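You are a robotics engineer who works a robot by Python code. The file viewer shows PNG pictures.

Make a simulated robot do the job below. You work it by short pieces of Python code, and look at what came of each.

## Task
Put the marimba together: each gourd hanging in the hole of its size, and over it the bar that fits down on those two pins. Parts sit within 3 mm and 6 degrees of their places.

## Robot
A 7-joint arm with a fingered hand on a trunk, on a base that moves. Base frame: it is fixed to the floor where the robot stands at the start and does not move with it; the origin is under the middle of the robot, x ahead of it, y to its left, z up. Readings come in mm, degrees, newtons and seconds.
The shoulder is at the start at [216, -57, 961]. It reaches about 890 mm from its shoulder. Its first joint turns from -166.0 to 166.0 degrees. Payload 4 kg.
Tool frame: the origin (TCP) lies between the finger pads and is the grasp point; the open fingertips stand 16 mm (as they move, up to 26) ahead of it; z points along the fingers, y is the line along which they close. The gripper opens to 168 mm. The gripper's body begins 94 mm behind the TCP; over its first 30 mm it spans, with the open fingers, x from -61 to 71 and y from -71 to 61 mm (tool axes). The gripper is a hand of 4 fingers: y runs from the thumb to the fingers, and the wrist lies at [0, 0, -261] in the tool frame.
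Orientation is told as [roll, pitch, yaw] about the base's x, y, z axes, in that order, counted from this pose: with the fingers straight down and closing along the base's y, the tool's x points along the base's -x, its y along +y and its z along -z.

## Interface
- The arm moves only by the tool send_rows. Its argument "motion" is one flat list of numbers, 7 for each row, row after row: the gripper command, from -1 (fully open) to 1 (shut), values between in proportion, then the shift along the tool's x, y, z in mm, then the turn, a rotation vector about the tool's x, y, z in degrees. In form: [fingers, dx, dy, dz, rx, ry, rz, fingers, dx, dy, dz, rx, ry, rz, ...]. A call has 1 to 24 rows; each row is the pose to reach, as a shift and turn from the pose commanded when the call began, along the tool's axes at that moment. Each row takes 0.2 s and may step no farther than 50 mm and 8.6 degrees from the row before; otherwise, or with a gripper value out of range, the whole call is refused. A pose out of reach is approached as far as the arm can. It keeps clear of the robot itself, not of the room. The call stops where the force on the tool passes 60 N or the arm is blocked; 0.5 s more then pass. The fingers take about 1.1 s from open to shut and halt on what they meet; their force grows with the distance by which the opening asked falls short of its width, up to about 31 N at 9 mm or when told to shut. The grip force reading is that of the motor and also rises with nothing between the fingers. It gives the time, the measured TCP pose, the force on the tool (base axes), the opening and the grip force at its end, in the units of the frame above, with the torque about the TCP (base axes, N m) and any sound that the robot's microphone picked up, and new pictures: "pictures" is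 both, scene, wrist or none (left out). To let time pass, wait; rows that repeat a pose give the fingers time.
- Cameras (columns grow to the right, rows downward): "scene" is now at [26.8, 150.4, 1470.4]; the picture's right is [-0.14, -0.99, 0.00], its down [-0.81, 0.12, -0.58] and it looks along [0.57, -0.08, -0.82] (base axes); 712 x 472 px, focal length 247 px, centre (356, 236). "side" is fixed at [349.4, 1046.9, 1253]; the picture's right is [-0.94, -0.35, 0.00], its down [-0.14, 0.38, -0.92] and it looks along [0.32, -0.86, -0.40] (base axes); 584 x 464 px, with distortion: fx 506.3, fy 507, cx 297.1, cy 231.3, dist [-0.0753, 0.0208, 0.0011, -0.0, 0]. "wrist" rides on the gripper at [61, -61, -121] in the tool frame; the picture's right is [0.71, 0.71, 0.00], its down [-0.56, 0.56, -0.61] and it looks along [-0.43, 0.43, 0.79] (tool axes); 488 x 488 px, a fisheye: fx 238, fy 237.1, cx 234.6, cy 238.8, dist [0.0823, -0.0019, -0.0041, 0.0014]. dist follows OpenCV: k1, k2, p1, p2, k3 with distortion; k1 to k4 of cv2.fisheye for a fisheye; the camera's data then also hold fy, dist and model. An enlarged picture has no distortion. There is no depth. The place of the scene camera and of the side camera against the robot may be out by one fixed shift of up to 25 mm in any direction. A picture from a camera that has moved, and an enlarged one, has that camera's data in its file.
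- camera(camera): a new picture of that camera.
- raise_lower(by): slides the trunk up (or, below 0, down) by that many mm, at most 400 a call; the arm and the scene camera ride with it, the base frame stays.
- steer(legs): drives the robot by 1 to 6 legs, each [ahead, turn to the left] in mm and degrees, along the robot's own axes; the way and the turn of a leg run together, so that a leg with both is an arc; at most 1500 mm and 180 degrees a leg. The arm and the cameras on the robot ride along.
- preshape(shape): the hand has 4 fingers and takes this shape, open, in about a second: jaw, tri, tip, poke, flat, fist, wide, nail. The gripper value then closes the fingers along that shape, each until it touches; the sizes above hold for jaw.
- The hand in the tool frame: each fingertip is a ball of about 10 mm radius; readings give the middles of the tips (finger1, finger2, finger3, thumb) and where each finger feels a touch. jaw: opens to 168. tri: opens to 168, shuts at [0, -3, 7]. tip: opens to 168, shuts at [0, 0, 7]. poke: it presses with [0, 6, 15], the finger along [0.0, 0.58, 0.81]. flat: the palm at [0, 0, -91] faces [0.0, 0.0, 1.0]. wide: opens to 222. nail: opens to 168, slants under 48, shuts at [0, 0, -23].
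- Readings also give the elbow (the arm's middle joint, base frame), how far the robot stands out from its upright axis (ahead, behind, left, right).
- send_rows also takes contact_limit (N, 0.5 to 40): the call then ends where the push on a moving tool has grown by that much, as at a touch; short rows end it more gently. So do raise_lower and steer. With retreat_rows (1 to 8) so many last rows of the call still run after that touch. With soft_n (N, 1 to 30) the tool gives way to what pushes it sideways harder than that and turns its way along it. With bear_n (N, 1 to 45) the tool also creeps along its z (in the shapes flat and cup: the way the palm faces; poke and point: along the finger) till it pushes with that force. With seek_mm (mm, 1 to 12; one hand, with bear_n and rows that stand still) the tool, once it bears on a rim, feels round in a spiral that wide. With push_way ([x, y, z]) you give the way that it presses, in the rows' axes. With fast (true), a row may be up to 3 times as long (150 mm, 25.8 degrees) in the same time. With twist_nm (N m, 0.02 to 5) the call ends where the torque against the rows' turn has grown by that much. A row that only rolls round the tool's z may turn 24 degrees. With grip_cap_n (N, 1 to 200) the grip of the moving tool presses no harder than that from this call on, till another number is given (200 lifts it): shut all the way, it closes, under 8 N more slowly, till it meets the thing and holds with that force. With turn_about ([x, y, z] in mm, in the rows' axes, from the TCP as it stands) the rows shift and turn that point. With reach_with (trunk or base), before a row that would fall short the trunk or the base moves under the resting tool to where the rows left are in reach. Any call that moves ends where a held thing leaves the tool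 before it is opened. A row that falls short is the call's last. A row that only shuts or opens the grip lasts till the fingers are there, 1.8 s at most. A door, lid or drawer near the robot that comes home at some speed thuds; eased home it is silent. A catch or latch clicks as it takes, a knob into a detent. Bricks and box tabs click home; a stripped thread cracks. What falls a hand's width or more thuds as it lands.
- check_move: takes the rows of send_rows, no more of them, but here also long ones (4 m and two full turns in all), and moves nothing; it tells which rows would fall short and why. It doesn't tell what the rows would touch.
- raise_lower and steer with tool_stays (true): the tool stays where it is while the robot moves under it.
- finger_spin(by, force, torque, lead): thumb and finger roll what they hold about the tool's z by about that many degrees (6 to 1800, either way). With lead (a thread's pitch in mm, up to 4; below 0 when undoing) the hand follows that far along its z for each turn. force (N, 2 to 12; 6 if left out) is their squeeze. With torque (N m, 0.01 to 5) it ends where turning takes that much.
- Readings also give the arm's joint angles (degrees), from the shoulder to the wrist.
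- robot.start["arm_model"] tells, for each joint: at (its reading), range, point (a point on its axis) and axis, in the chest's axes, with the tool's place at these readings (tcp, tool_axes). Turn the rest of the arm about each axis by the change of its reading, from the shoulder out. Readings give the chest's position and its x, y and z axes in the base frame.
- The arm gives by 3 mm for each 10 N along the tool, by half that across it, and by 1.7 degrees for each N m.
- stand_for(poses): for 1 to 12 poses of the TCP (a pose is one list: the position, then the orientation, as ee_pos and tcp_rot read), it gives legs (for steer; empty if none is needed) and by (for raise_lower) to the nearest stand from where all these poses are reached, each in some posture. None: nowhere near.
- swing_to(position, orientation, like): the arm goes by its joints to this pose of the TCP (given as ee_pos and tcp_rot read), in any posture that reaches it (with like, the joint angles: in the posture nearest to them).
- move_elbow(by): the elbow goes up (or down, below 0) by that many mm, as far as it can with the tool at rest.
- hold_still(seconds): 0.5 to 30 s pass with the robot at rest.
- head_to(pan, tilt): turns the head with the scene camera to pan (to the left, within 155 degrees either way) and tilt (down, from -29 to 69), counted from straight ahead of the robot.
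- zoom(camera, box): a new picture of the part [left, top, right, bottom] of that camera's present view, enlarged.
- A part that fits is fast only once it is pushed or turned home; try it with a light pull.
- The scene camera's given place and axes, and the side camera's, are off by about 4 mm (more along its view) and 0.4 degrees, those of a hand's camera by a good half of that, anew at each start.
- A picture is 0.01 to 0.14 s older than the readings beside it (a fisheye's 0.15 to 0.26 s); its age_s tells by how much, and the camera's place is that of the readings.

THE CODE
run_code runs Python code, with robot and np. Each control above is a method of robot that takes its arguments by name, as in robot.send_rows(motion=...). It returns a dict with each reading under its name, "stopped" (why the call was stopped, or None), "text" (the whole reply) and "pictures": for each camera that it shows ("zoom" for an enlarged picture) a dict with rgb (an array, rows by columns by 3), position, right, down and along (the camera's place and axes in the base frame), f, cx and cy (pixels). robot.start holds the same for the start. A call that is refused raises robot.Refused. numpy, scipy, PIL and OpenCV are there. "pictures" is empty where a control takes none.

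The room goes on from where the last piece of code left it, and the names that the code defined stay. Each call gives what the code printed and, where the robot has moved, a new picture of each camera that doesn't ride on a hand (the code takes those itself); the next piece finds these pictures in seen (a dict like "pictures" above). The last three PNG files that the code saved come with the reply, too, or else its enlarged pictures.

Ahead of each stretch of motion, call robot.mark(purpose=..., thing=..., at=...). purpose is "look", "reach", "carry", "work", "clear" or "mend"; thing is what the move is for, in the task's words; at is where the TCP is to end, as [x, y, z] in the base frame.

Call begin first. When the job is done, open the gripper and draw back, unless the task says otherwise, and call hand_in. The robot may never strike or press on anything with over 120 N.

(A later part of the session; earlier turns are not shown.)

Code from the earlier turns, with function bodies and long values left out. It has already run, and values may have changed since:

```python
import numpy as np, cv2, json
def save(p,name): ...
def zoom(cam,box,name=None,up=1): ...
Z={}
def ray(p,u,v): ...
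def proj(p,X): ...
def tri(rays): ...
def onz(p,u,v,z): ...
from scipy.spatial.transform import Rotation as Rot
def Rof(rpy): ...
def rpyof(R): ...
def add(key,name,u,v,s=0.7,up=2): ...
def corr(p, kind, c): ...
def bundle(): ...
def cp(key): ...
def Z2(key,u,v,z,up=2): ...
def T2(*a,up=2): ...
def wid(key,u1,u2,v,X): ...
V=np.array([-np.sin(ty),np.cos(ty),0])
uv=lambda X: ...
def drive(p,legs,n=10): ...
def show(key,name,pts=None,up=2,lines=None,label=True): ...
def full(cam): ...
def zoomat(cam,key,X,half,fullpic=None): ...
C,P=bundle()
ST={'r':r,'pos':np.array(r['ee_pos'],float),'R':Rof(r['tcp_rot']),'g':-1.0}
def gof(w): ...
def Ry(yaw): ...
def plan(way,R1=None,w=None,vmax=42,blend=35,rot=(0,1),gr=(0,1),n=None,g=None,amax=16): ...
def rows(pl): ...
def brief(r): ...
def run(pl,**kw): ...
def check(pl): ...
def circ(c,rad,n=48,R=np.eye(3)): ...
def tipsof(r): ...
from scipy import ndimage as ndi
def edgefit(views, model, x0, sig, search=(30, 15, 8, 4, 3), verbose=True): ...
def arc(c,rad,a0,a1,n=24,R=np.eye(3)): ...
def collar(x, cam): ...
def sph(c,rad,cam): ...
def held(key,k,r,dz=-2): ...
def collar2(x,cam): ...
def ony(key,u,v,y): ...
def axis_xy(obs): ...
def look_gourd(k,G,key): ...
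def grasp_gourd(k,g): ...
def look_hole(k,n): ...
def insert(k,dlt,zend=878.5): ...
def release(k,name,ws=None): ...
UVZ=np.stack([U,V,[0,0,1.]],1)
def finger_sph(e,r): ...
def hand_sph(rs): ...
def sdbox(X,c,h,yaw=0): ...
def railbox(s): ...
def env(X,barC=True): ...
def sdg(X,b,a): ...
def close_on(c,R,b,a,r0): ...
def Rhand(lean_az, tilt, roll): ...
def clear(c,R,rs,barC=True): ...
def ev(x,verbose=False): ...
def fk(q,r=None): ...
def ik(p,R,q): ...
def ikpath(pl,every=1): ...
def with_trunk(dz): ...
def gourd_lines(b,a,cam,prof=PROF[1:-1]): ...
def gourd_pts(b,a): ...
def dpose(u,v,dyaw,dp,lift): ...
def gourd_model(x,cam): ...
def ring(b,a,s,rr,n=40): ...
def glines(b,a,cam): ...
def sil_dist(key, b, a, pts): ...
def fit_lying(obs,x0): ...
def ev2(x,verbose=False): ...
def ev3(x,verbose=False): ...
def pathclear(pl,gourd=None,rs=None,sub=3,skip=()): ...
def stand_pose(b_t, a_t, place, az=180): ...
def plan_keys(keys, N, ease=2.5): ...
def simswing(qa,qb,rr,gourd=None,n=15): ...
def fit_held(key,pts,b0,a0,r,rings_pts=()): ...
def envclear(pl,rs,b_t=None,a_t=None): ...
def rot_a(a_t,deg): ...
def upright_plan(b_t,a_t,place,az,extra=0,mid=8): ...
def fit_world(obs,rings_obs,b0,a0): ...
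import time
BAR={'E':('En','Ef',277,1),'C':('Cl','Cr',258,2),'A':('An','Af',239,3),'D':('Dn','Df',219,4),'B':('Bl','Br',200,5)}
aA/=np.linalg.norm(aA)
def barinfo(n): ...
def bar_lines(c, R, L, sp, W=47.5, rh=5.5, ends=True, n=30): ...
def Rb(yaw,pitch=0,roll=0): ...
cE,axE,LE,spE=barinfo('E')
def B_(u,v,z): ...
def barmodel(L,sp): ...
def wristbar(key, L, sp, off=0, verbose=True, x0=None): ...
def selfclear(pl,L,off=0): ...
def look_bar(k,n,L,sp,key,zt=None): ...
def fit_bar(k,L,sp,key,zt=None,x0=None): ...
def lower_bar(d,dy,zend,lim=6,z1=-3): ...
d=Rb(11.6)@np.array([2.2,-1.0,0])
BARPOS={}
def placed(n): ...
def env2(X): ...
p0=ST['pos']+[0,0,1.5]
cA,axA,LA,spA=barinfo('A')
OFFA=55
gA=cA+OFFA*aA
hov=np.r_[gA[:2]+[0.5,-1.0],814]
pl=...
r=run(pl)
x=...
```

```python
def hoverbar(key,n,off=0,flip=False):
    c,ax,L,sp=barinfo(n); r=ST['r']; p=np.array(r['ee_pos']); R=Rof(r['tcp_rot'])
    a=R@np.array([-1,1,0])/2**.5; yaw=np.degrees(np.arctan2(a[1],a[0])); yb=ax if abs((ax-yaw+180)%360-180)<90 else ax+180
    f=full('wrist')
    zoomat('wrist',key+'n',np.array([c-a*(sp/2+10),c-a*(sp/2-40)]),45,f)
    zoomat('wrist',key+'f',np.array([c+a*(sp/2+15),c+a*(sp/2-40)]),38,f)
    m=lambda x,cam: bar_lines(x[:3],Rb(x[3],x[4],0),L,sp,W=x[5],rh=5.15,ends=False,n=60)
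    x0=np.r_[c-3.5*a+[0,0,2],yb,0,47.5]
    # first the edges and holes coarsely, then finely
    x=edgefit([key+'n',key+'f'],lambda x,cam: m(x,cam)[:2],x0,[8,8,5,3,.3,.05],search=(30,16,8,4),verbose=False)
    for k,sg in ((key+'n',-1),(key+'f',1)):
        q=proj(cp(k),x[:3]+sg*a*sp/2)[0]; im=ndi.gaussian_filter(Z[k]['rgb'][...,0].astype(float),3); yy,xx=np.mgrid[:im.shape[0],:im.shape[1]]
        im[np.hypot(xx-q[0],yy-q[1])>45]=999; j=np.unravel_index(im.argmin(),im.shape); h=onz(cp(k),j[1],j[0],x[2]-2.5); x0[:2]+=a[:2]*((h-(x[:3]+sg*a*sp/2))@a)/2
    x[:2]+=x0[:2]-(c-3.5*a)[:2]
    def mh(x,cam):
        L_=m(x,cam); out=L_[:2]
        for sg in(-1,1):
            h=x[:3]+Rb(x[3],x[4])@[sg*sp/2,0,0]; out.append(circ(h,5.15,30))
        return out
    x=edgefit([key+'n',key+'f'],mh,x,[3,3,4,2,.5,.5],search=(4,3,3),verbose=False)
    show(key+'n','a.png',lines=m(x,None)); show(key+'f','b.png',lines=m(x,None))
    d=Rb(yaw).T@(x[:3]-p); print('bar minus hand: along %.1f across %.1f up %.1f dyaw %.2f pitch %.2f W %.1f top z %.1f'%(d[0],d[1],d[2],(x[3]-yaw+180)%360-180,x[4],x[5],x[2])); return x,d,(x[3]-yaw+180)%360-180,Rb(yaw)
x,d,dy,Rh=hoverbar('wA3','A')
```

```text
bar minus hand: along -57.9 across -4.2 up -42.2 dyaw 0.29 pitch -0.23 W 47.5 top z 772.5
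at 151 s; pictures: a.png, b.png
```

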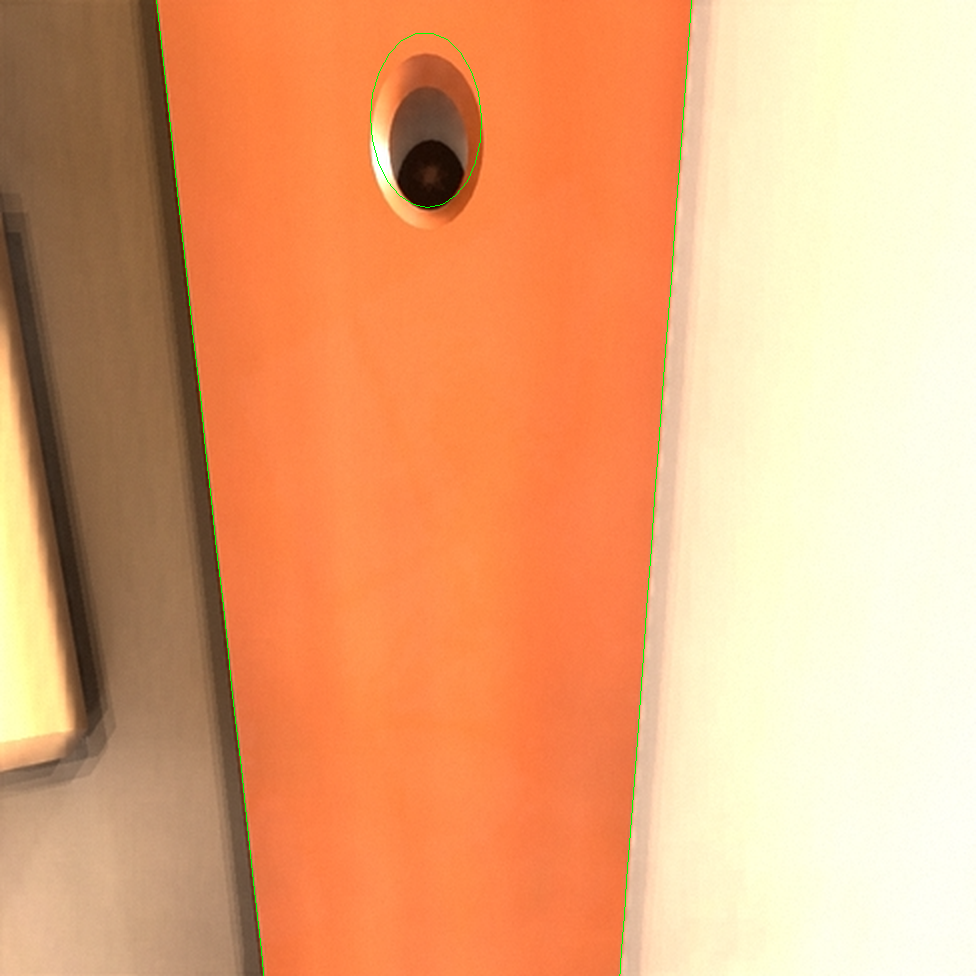

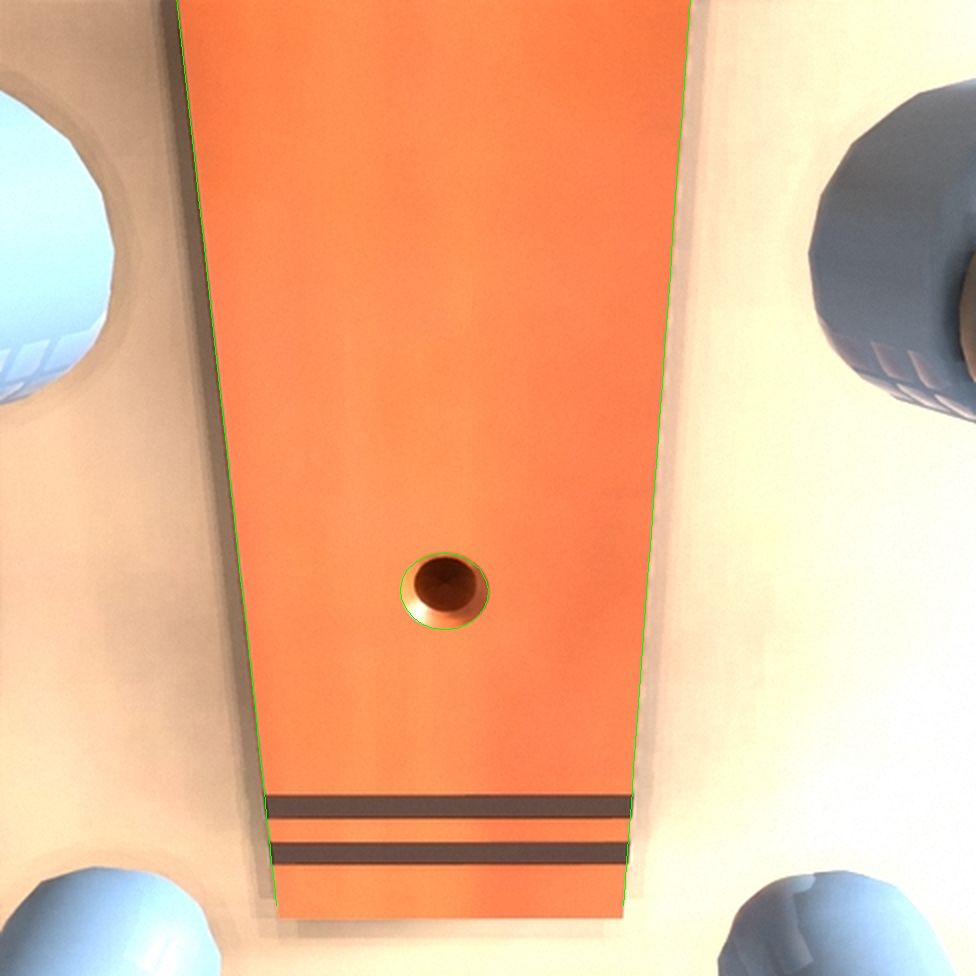

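```python
r=ST['r']; T=tipsof(r); print(np.round(T,1))
zoomat('side','dA2',np.array(T),22); cam=cp('dA2')
def ball(c,rad,cam):
    n=c-cam['position']; n/=np.linalg.norm(n); a=np.cross(n,[0,0,1]); a/=np.linalg.norm(a); return circ(c,rad,32,np.stack([a,np.cross(n,a),n],1))
show('dA2','a.png',{str(i):t for i,t in enumerate(T)},lines=[ball(np.array(t),10.5,cam) for t in T])
T8=np.array([607.5,426.4,901.8])+np.array([[43.5,0.4,5.0],[0,43,5.6],[-42.2,-.3,7.3],[-.3,-43.2,5.5]])@Rof([.1,-.2,-33.1]).T
show('dE8','b.png',{str(i):t for i,t in enumerate(T8)},lines=[ball(np.array(t),10.5,cam) for t in T8])
print(Z['wA']['position']-np.array(r['ee_pos']), Rof(r['tcp_rot']).T@(Z['wA']['position']-np.array(r['ee_pos'])), C)
```

```text
[[714.5 593.5 807.7]
 [787.4 608.6 809.4]
 [803.6 536.3 807.2]
 [729.7 520.3 808.3]]
[-85.9 -17.8 119.7] [  62.2  -61.8 -119.7] {'sh': array([-3.7, 18.8, -3.8]), 'scene': array([ 0.6, -6.7,  2. ,  0.1,  0.2, -0.3]), 'side': array([ 0.8,  1.9,  0.9,  0.2, -0.3,  0. ]), 'wrist': array([-0.2, -0.2,  3.3, -0.2, -0.1, -0.2])}
at 151 s; pictures: a.png, b.png
```

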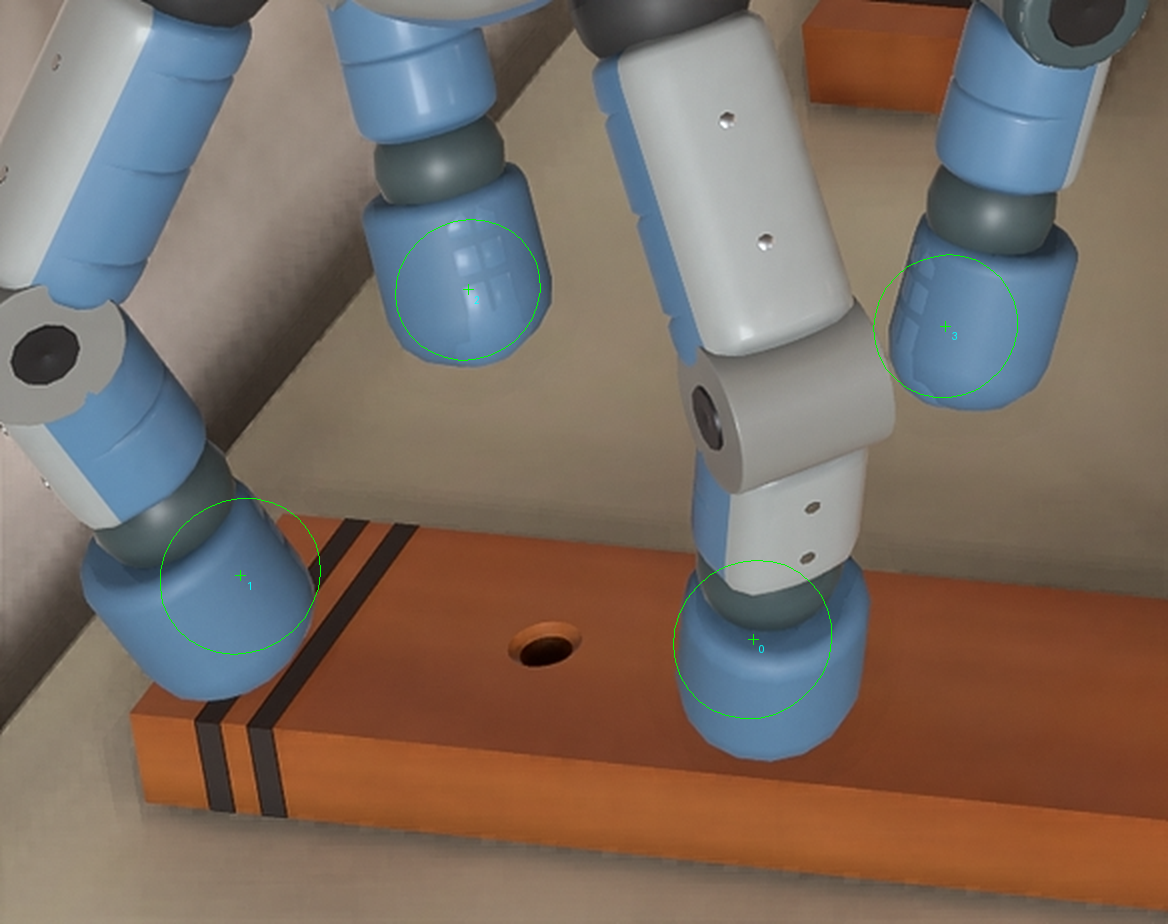

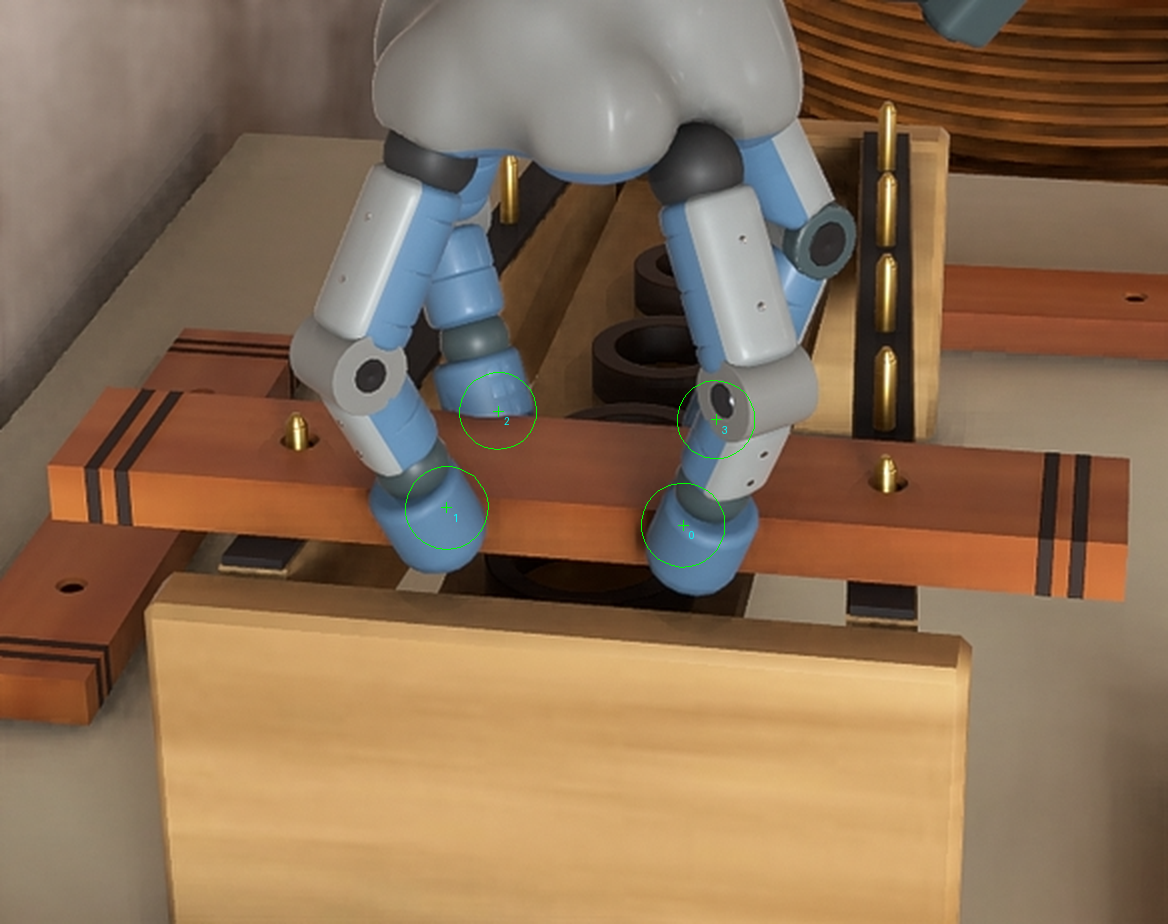

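```python
def grasp_bar(d,dy=0,zend=772.5,cap=15):
    R1=Rot.from_euler('z',dy,degrees=True).as_matrix()@ST['R']; p0=ST['pos']+d
    zs=np.linspace(p0[2]-4,zend,int(np.ceil((p0[2]-4-zend)/4.9))+1)
    r=run([(np.r_[p0[:2],z],R1,ST['g']) for z in zs],contact_limit=2)
    return r
r=grasp_bar(Rh@[0,-2,0],0.2); time.sleep(0.3)
Z['wA4']=full('wrist'); show('wA4','a.png',{})
zoomat('side','dA2',np.array(tipsof(r)),22); show('dA2','b.png')
```

```text
{'stopped': "stopped in row 9: the force on the tool changed by as much as was asked; the commanded pose now lies on the row's line, as far along as the tool got", 'time_s': 153.2, 'ee_pos': [759.7, 563.1, 777.3], 'tcp_rot': [0.0, 0.0, -32.5], 'wrist_force': [-0.2, 1.0, 0.1], 'ft_torque': [-0.06, -0.03, -0.02], 'width': 87.4, 'gripper_force': 0.0, 'fingertips': [[52.8, -0.4, 6.9], [0.1, 52.7, 5.3], [-53.0, 1.0, 7.5], [0.5, -54.2, 5.0]], 'joint angles': [-25.8, -11.0, 58.2, 74.7, 0.0, 47.0, -10.9], 'trunk travel left (down, up)': [-583.0, 7.0]}
  > touch: [-, -, [-57.2, -1.7, 17.7], -]
  > joints allow a turn about the tool's z of: [190.0, -170.0]
  > stopped in row 9: the force on the tool changed by as much as was asked; the commanded pose now lies on the row's line, as far along as the tool got
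off [-0.5 -0.2  4.8]
at 153 s; pictures: scene, side, a.png, b.png
```

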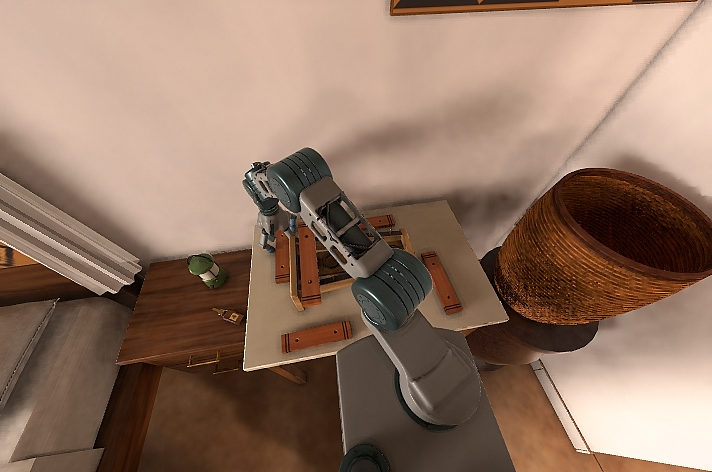

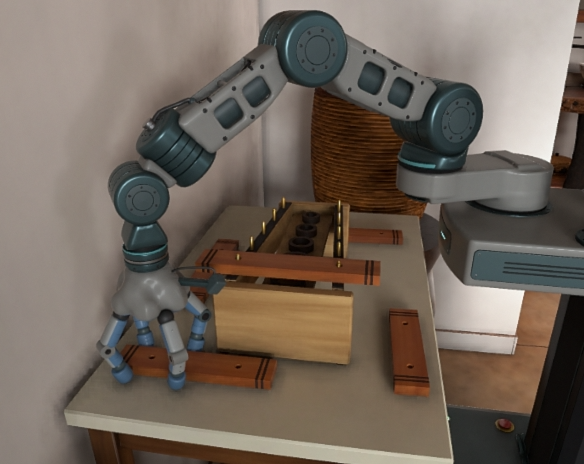

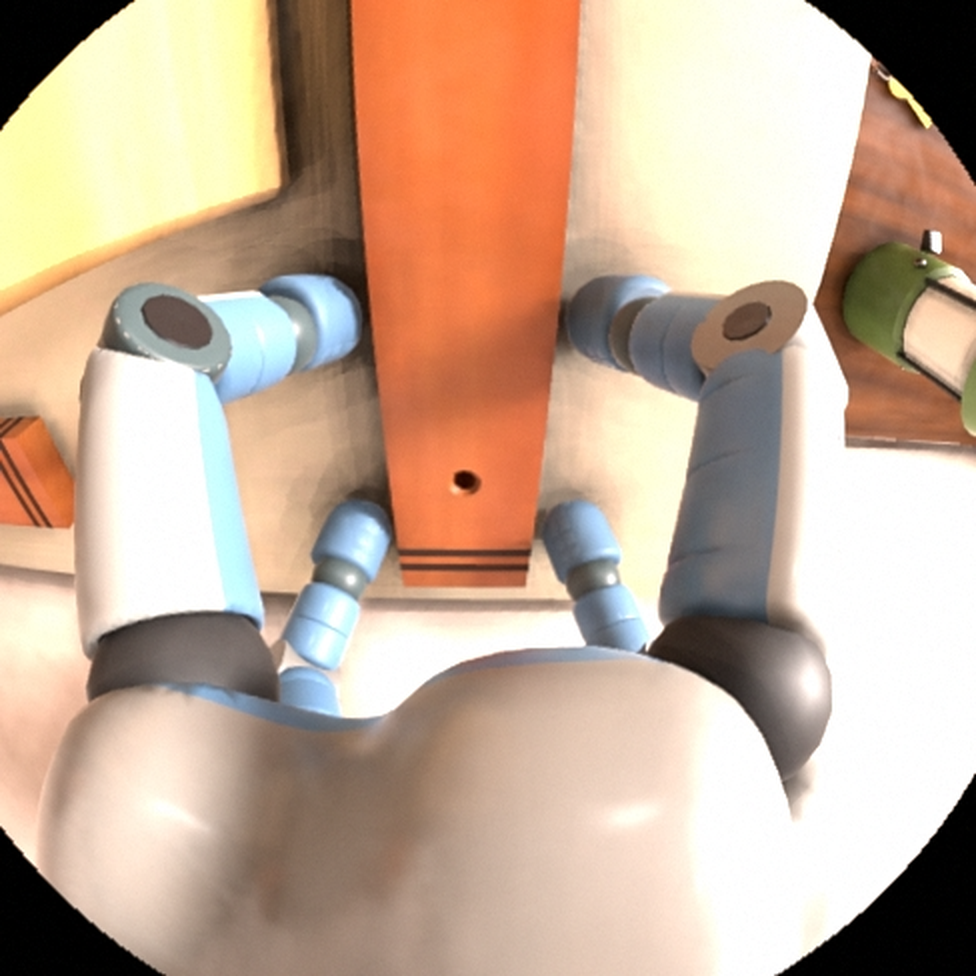

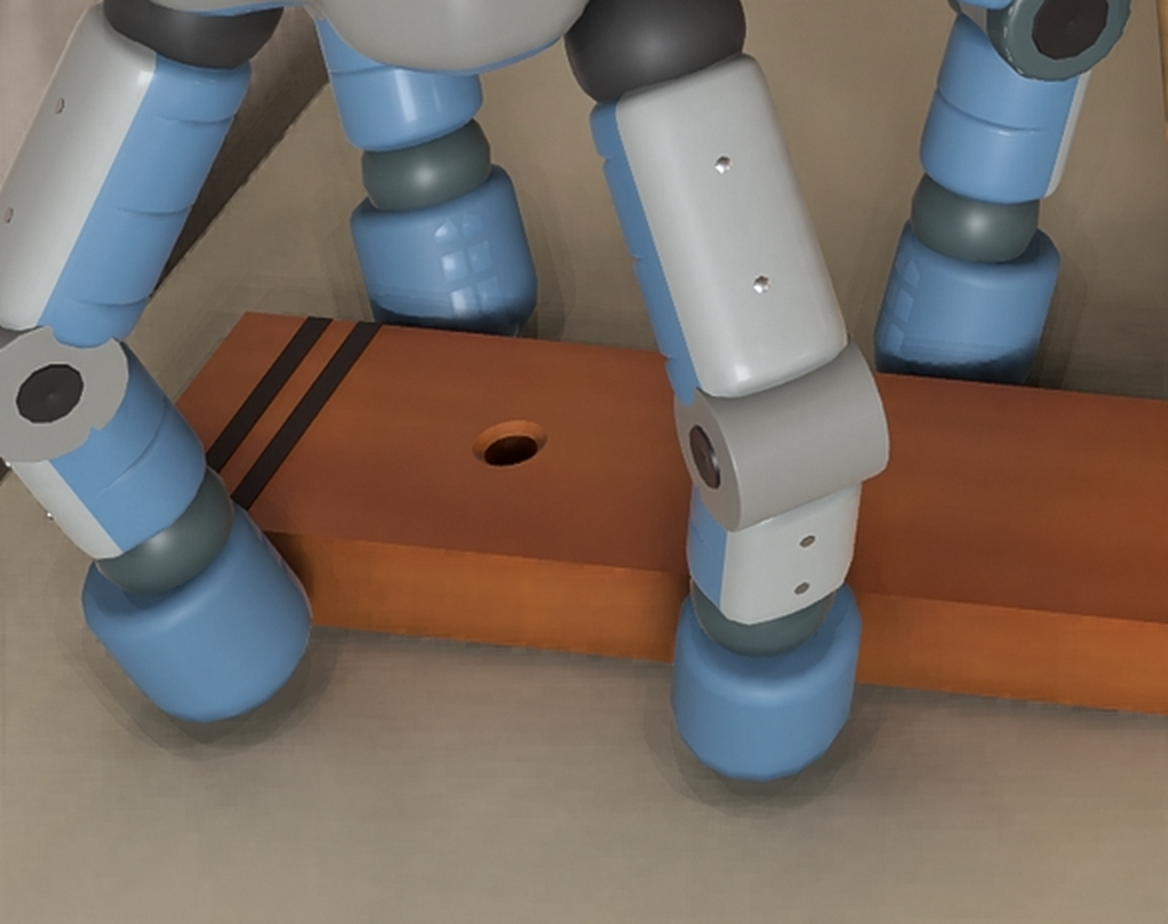

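```python
p0=ST['pos']+[0,0,0.6]
r=run([(p0,ST['R'],gof(78)),(p0,ST['R'],1.0),(p0,ST['R'],1.0)],grip_cap_n=18)
def wristbar(key,L,sp,off=0):
    r=ST['r']; f=full('wrist'); R=Rof(r['tcp_rot']); p=f['position']-R@[61,-61,-121]
    ax=R@np.array([-1,1,0])/2**.5
    c=p-off*ax+R@[0,0,-1.]-3.5*ax
    zoomat('wrist',key+'n',np.array([p-ax*min(sp/2+15+off,110),p-ax*20]),55,f)
    zoomat('wrist',key+'f',np.array([c+ax*(sp/2+20),c+ax*(sp/2-55)]),35,f)
    yaw=np.degrees(np.arctan2(ax[1],ax[0]))
    m=lambda x,cam: bar_lines(x[:3],Rb(x[3],x[4],x[5]),L,sp,W=47.5,rh=5.15,ends=False,n=60)
    x=edgefit([key+'n',key+'f'],m,np.r_[c,yaw,0,0],[6,6,4,3,3,.3],search=(14,8,5,3,3),verbose=False)
    show(key+'n','a.png',lines=m(x,None)); show(key+'f','b.png',lines=m(x,None))
    d=x[:3]-p; ac=np.cross([0,0,1],ax); up=d[2]-off*np.tan(np.radians(x[4]))
    print('bar in hand: along %.1f across %.1f up(at hand) %.1f  dyaw %.2f pitch %.2f roll %.2f'%(d@ax,d@ac,up,(x[3]-yaw+180)%360-180,x[4],x[5])); return x
x=wristbar('wA5',LA,spA,OFFA)
if r['gripper_force']>12 and 64<r['width']<74:
    cp3=(P['pn3']+P['pf3'])/2+OFFA*Rb(11.7)[:,0]
    robot.mark(purpose='carry',thing='middle bar',at=[float(cp3[0]),float(cp3[1]),901.])
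    r=run(plan([ST['pos']+[0,0,28]+2*V],vmax=14,amax=8))
    x=wristbar('wA6',LA,spA,OFFA)
    ln=bar_lines(cA+[0,0,r['ee_pos'][2]-777.7],Rb(axA),LA,spA)
    zoomat('side','dA6',np.concatenate(ln+[[cA+[0,0,60]],[cA-[0,0,20]]]),10); show('dA6','c.png',{},lines=ln)
```

```text
{'stopped': None, 'time_s': 154.4, 'ee_pos': [759.6, 563.0, 777.1], 'tcp_rot': [0.1, 0.0, -32.5], 'wrist_force': [0.1, 1.2, 0.0], 'ft_torque': [0.0, 0.02, 0.0], 'width': 71.1, 'gripper_force': 18.0, 'fingertips': [[42.7, 0.4, 6.0], [0.3, 43.0, 6.4], [-43.5, 0.0, 5.9], [0.2, -44.6, 6.7]], 'joint angles': [-25.8, -11.0, 58.0, 74.9, -0.1, 46.8, -10.9], 'trunk travel left (down, up)': [-583.0, 7.0]}
  > mean force: [-0.14, -0.37, 0.19]
  > touch: [[37.2, -5.5, 5.9], [-5.5, 38.2, 6.6], [-39.0, 4.9, 6.6], [4.8, -39.5, 6.1]]
  > joints allow a turn about the tool's z of: [190.0, -170.0]
off [-0.1 -0.1 -0.8]
bar in hand: along -56.9 across -2.3 up(at hand) 1.5  dyaw 0.49 pitch -0.27 roll 0.00
{'stopped': None, 'time_s': 155.5, 'ee_pos': [758.5, 564.3, 805.2], 'tcp_rot': [0.4, 0.0, -32.6], 'wrist_force': [-0.5, -0.5, -0.8], 'ft_torque': [0.03, -0.05, -0.01], 'width': 71.1, 'gripper_force': 18.2, 'fingertips': [[42.7, 0.4, 6.0], [0.3, 43.0, 6.4], [-43.5, 0.0, 5.9], [0.2, -44.6, 6.7]], 'joint angles': [-25.8, -11.3, 54.1, 75.8, 0.0, 49.7, -10.7], 'trunk travel left (down, up)': [-583.0, 7.0]}
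  > touch: [[38.4, -4.3, 5.7], [-5.1, 38.1, 6.5], [-39.0, 4.7, 6.0], [5.0, -38.9, 6.5]]
  > joints allow a turn about the tool's z of: [190.0, -170.0]
off [-0.8 -0.8 -0.7]
bar in hand: along -57.2 across -2.6 up(at hand) 1.1  dyaw 0.50 pitch -0.33 roll -0.01
at 156 s; pictures: scene, side, a.png, b.png, c.png
```

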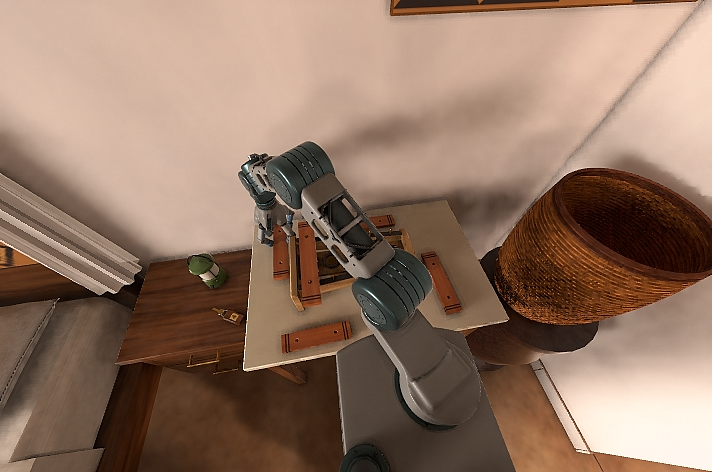

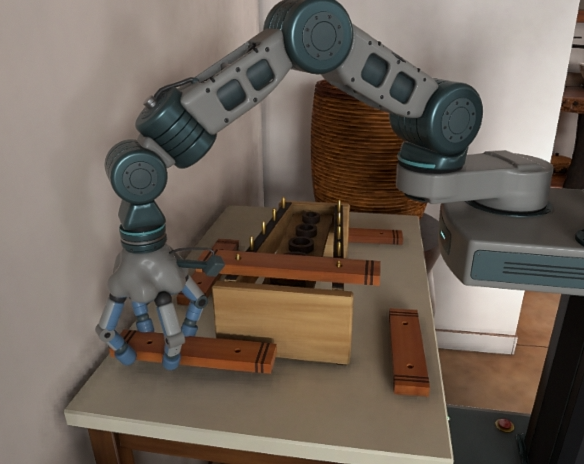

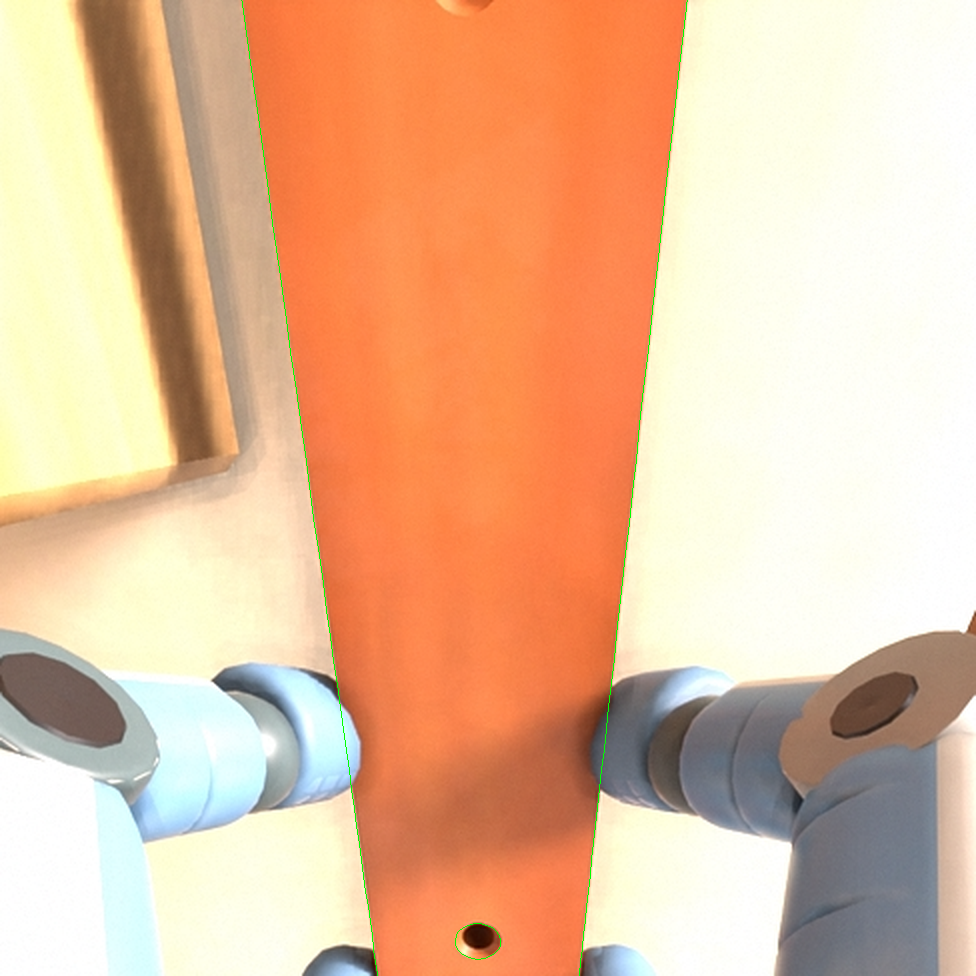

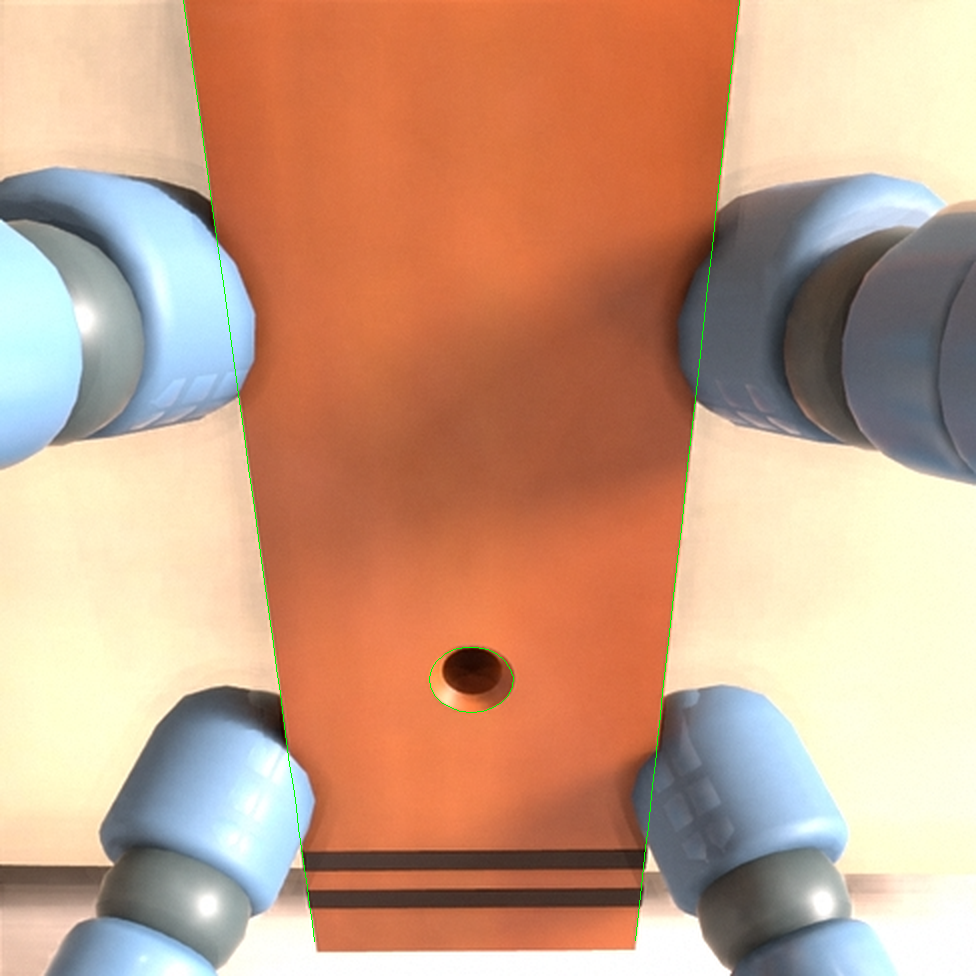

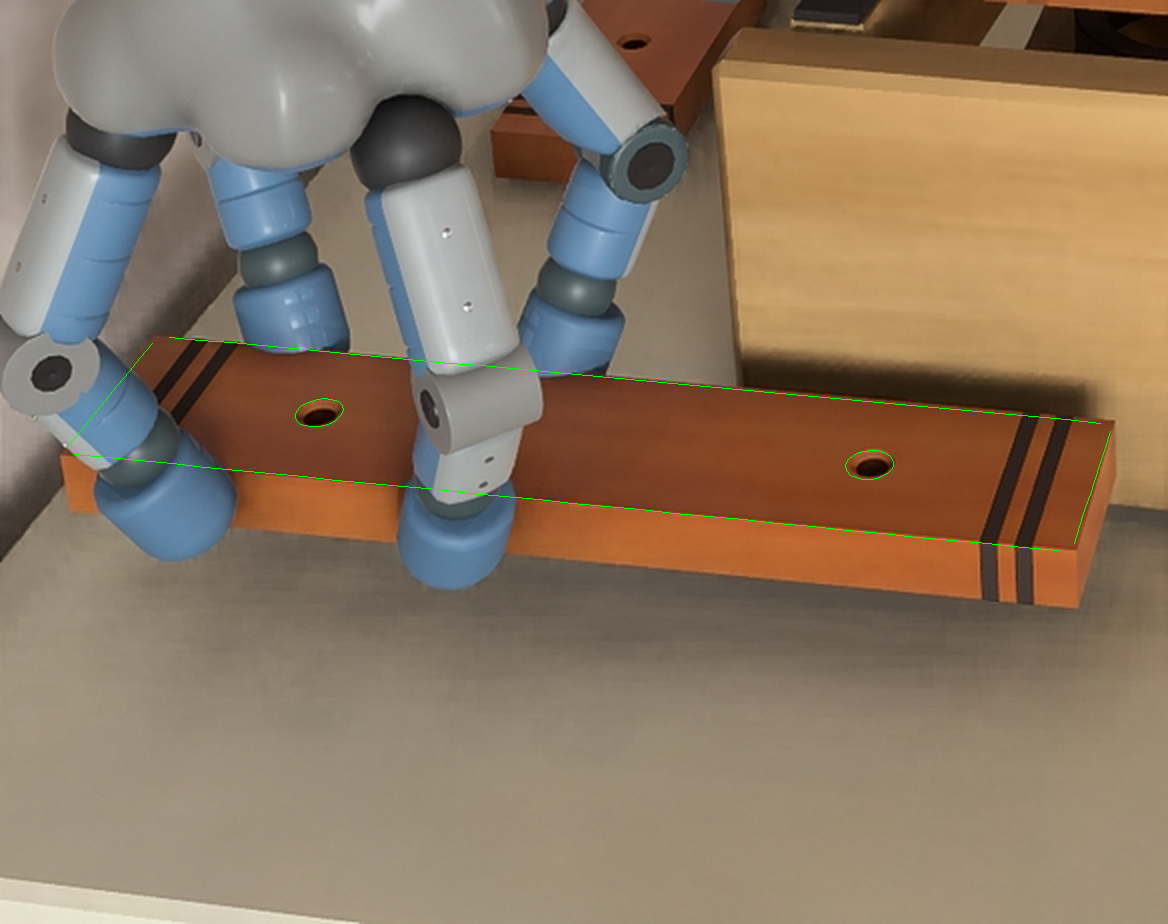

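```python
del BARPOS['A']
def bar_target(k,along,across,dyaw,z=932.):
    c=(P[f'pn{k}']+P[f'pf{k}'])/2
    return np.r_[(c+Rb(11.7)@[along,across,0])[:2],z],Ry(-33.15-dyaw)
hov,R1=bar_target(3,55,-0.7,0.5)
pl=plan([B_(858,418,952),np.r_[hov[:2],952],hov],R1,blend=[40,18],vmax=36,amax=11,rot=(0.3,0.9))
pathclear(pl,rs=[43.5]*4); selfclear(pl,LA,55)
r=run(pl)
xw=wristbar('wA7',LA,spA,OFFA)
look_bar(3,'A',LA,spA,'A7')
x,d,dy=fit_bar(3,LA,spA,'A7')
```

```text
{'table': (33.3, 0), 'endL': (10.3, 0), 'railf': (26.0, 0), 'pins': (28.0, 15), 'barE': (15.0, 2)}
[855. 407. 812.] [-26. -11.  54.  76.  -0.  51. -11.] 0.0 link 269 {'endL': 20}
[855. 408. 829.] [-26. -11.  52.  75.  -0.  53. -11.] 0.0 link 270 {'endL': 21}
[856. 410. 856.] [-26. -11.  49.  75.  -0.  57. -11.] 0.0 link 272 {'endL': 23}
[857. 413. 889.] [-26. -11.  46.  73.  -0.  61. -10.] 0.0 link 274 {}
[857. 415. 923.] [-27. -11.  43.  70.  -0.  67. -10.] 0.0 link 275 {}
[848. 398. 949.] [-26. -11.  37.  75.  -0.  68. -11.] 0.0 link 259 {}
[833. 368. 952.] [-23. -12.  31.  85.  -0.  64. -12.] 0.0 link 229 {}
[818. 338. 952.] [-21. -13.  25.  94.  -0.  61. -13.] 0.0 link 200 {}
[803. 307. 952.] [-19. -14.  20. 103.  -0.  58. -15.] 0.0 link 170 {}
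[788. 277. 952.] [-16. -14.  14. 110.  -0.  56. -17.] 0.0 link 142 {}
[772. 246. 952.] [-14. -15.   9. 117.  -0.  54. -19.] 0.0 link 113 {}
[757. 216. 952.] [-11. -15.   4. 123.  -0.  53. -21.] 0.0 link 86 {}
[744. 190. 952.] [ -9. -15.   0. 128.  -0.  52. -23.] 0.0 link 62 {}
[735. 172. 948.] [ -7. -15.  -2. 131.  -0.  51. -25.] 0.0 link 47 {}
[734. 170. 936.] [ -7. -15.  -1. 133.  -0.  48. -25.] 0.0 link 45 {'pins': 23}
[734. 170. 932.] [ -7. -15.   0. 133.  -0.  47. -25.] 0.0 link 45 {'pins': 21}
{'stopped': None, 'time_s': 159.2, 'ee_pos': [685.8, 307.6, 933.2], 'tcp_rot': [0.0, 0.1, -33.9], 'wrist_force': [-0.3, -0.5, -1.5], 'ft_torque': [0.02, -0.06, 0.02], 'width': 71.0, 'gripper_force': 18.3, 'fingertips': [[42.7, 0.4, 6.0], [0.3, 43.0, 6.4], [-43.5, 0.0, 5.9], [0.4, -43.0, 6.1]], 'joint angles': [-6.3, -15.5, 0.0, 132.7, -0.1, 47.3, -24.5], 'trunk travel left (down, up)': [-583.0, 7.0]}
  > touch: [[38.5, -3.8, 6.1], [-4.8, 36.9, 5.9], [-38.3, 3.7, 6.0], [4.3, -39.4, 6.4]]
  > joints allow a turn about the tool's z of: [220.0, -160.0]
off [-1.4 -2.1  1.2]
bar in hand: along -60.2 across -2.1 up(at hand) 1.6  dyaw 0.47 pitch -0.06 roll 0.00
fit [633.32, 298.99, 928.96, 11.16, 0.17, 239.48, 133.98] n 286 med 0.29
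bar minus pins: along 0.1 across -0.3  top z 929.0 dyaw -0.53 pitch 0.17
at 159 s; pictures: scene, side, a.png, c.png, b.png
```

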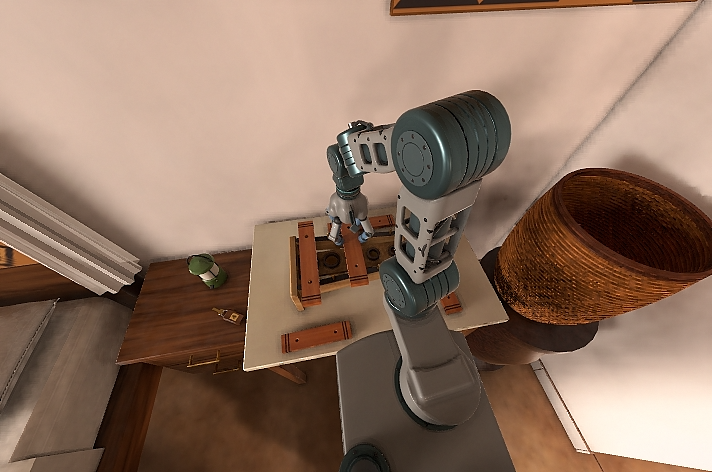

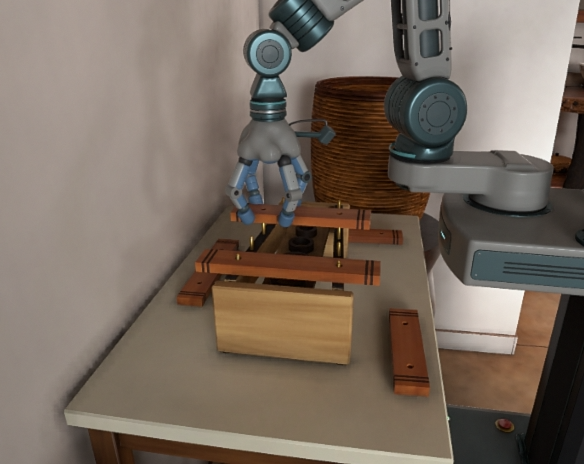

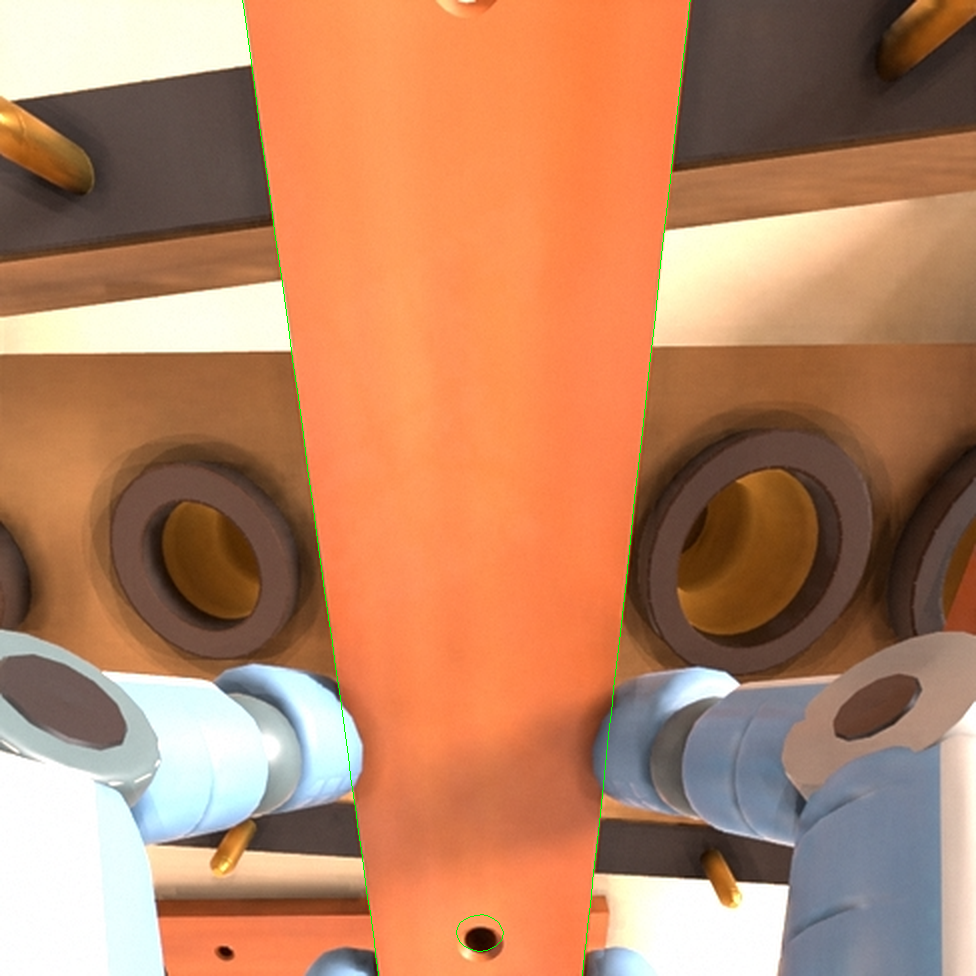

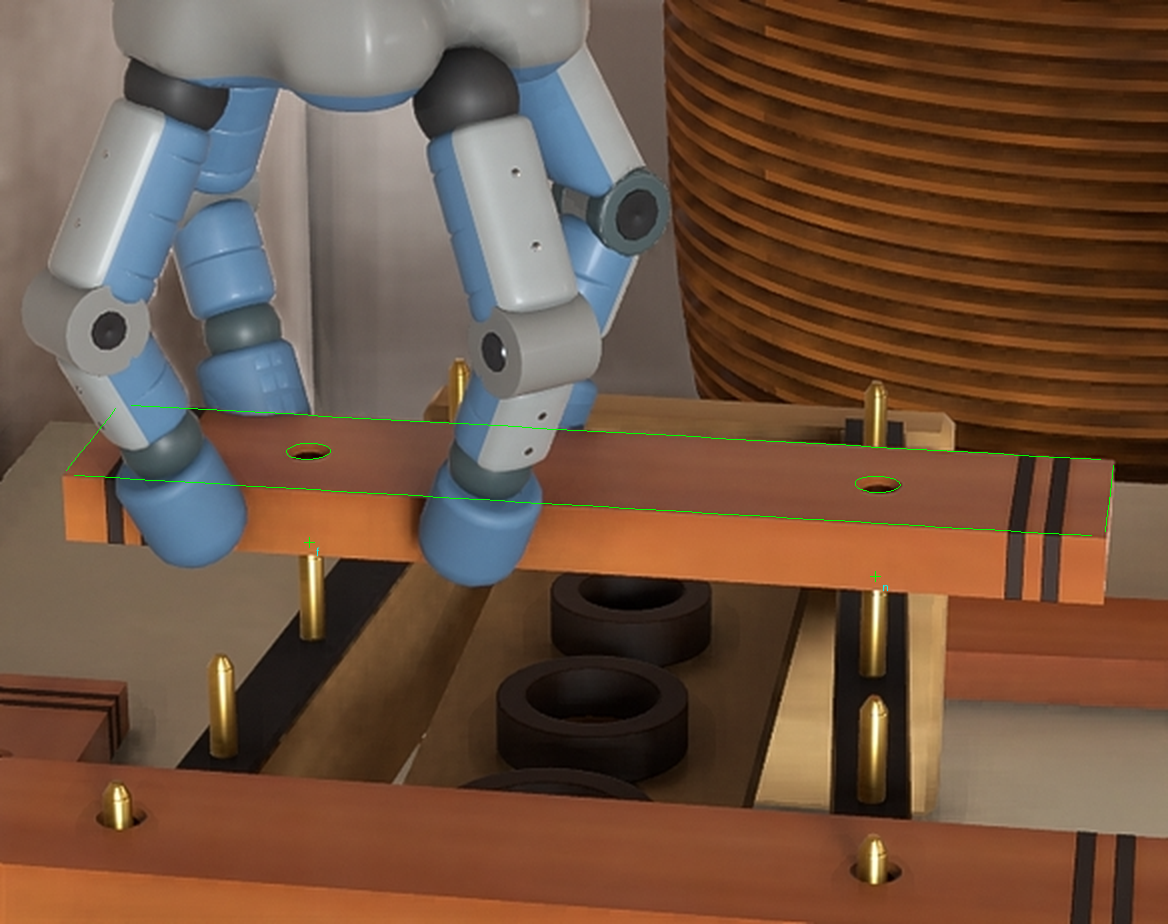

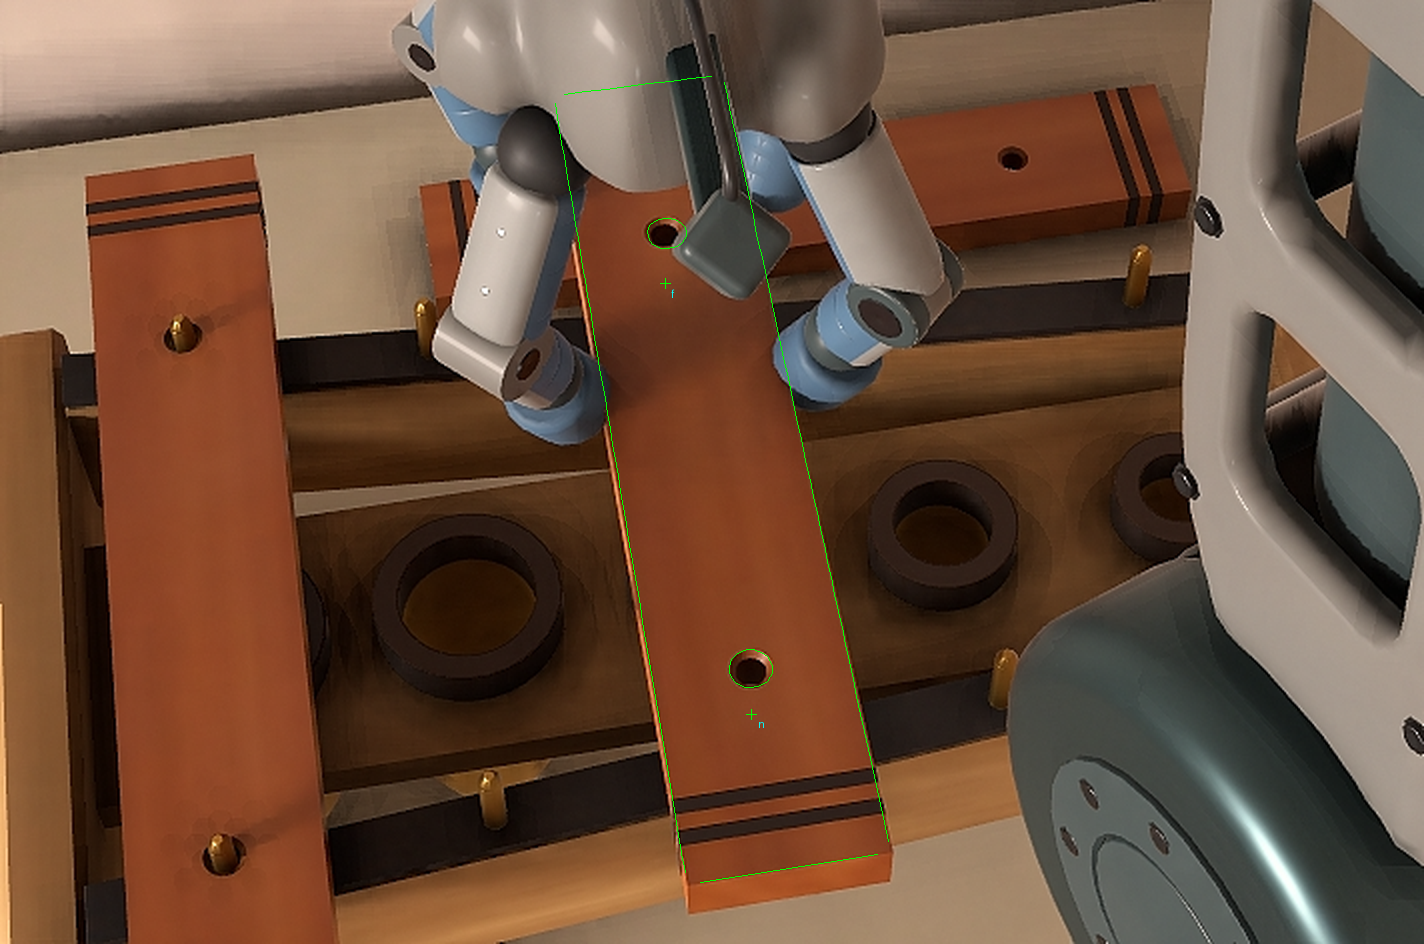

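```python
r=lower_bar(Rb(11.7)@np.array([-0.2,0.7,0]),0.5,900.0)
look_bar(3,'A',LA,spA,'A8')
x,d,dy=fit_bar(3,LA,spA,'A8')
```

```text
{'stopped': None, 'time_s': 161.5, 'ee_pos': [685.4, 309.3, 902.7], 'tcp_rot': [0.2, 0.1, -33.5], 'wrist_force': [-0.1, -2.0, 0.5], 'ft_torque': [0.01, -0.02, -0.03], 'width': 71.0, 'gripper_force': 17.9, 'fingertips': [[42.7, 0.4, 6.0], [0.3, 43.0, 6.4], [-43.5, 0.0, 5.9], [-0.3, -44.0, 6.3]], 'joint angles': [-6.3, -15.7, 4.8, 135.0, -0.1, 40.2, -24.8], 'trunk travel left (down, up)': [-583.0, 7.0]}
  > touch: [[38.4, -4.2, 5.7], [-4.6, 37.6, 6.7], [-39.2, 3.9, 6.0], [3.9, -38.6, 6.1]]
  > joints allow a turn about the tool's z of: [220.0, -160.0]
off [-1.4 -1.1  2.7]
fit [632.96, 299.06, 897.6, 11.93, -0.01, 239.55, 134.32] n 282 med 0.27
bar minus pins: along -0.3 across -0.2  top z 897.6 dyaw 0.23 pitch -0.01
at 161 s; pictures: scene, side, c.png, b.png
```

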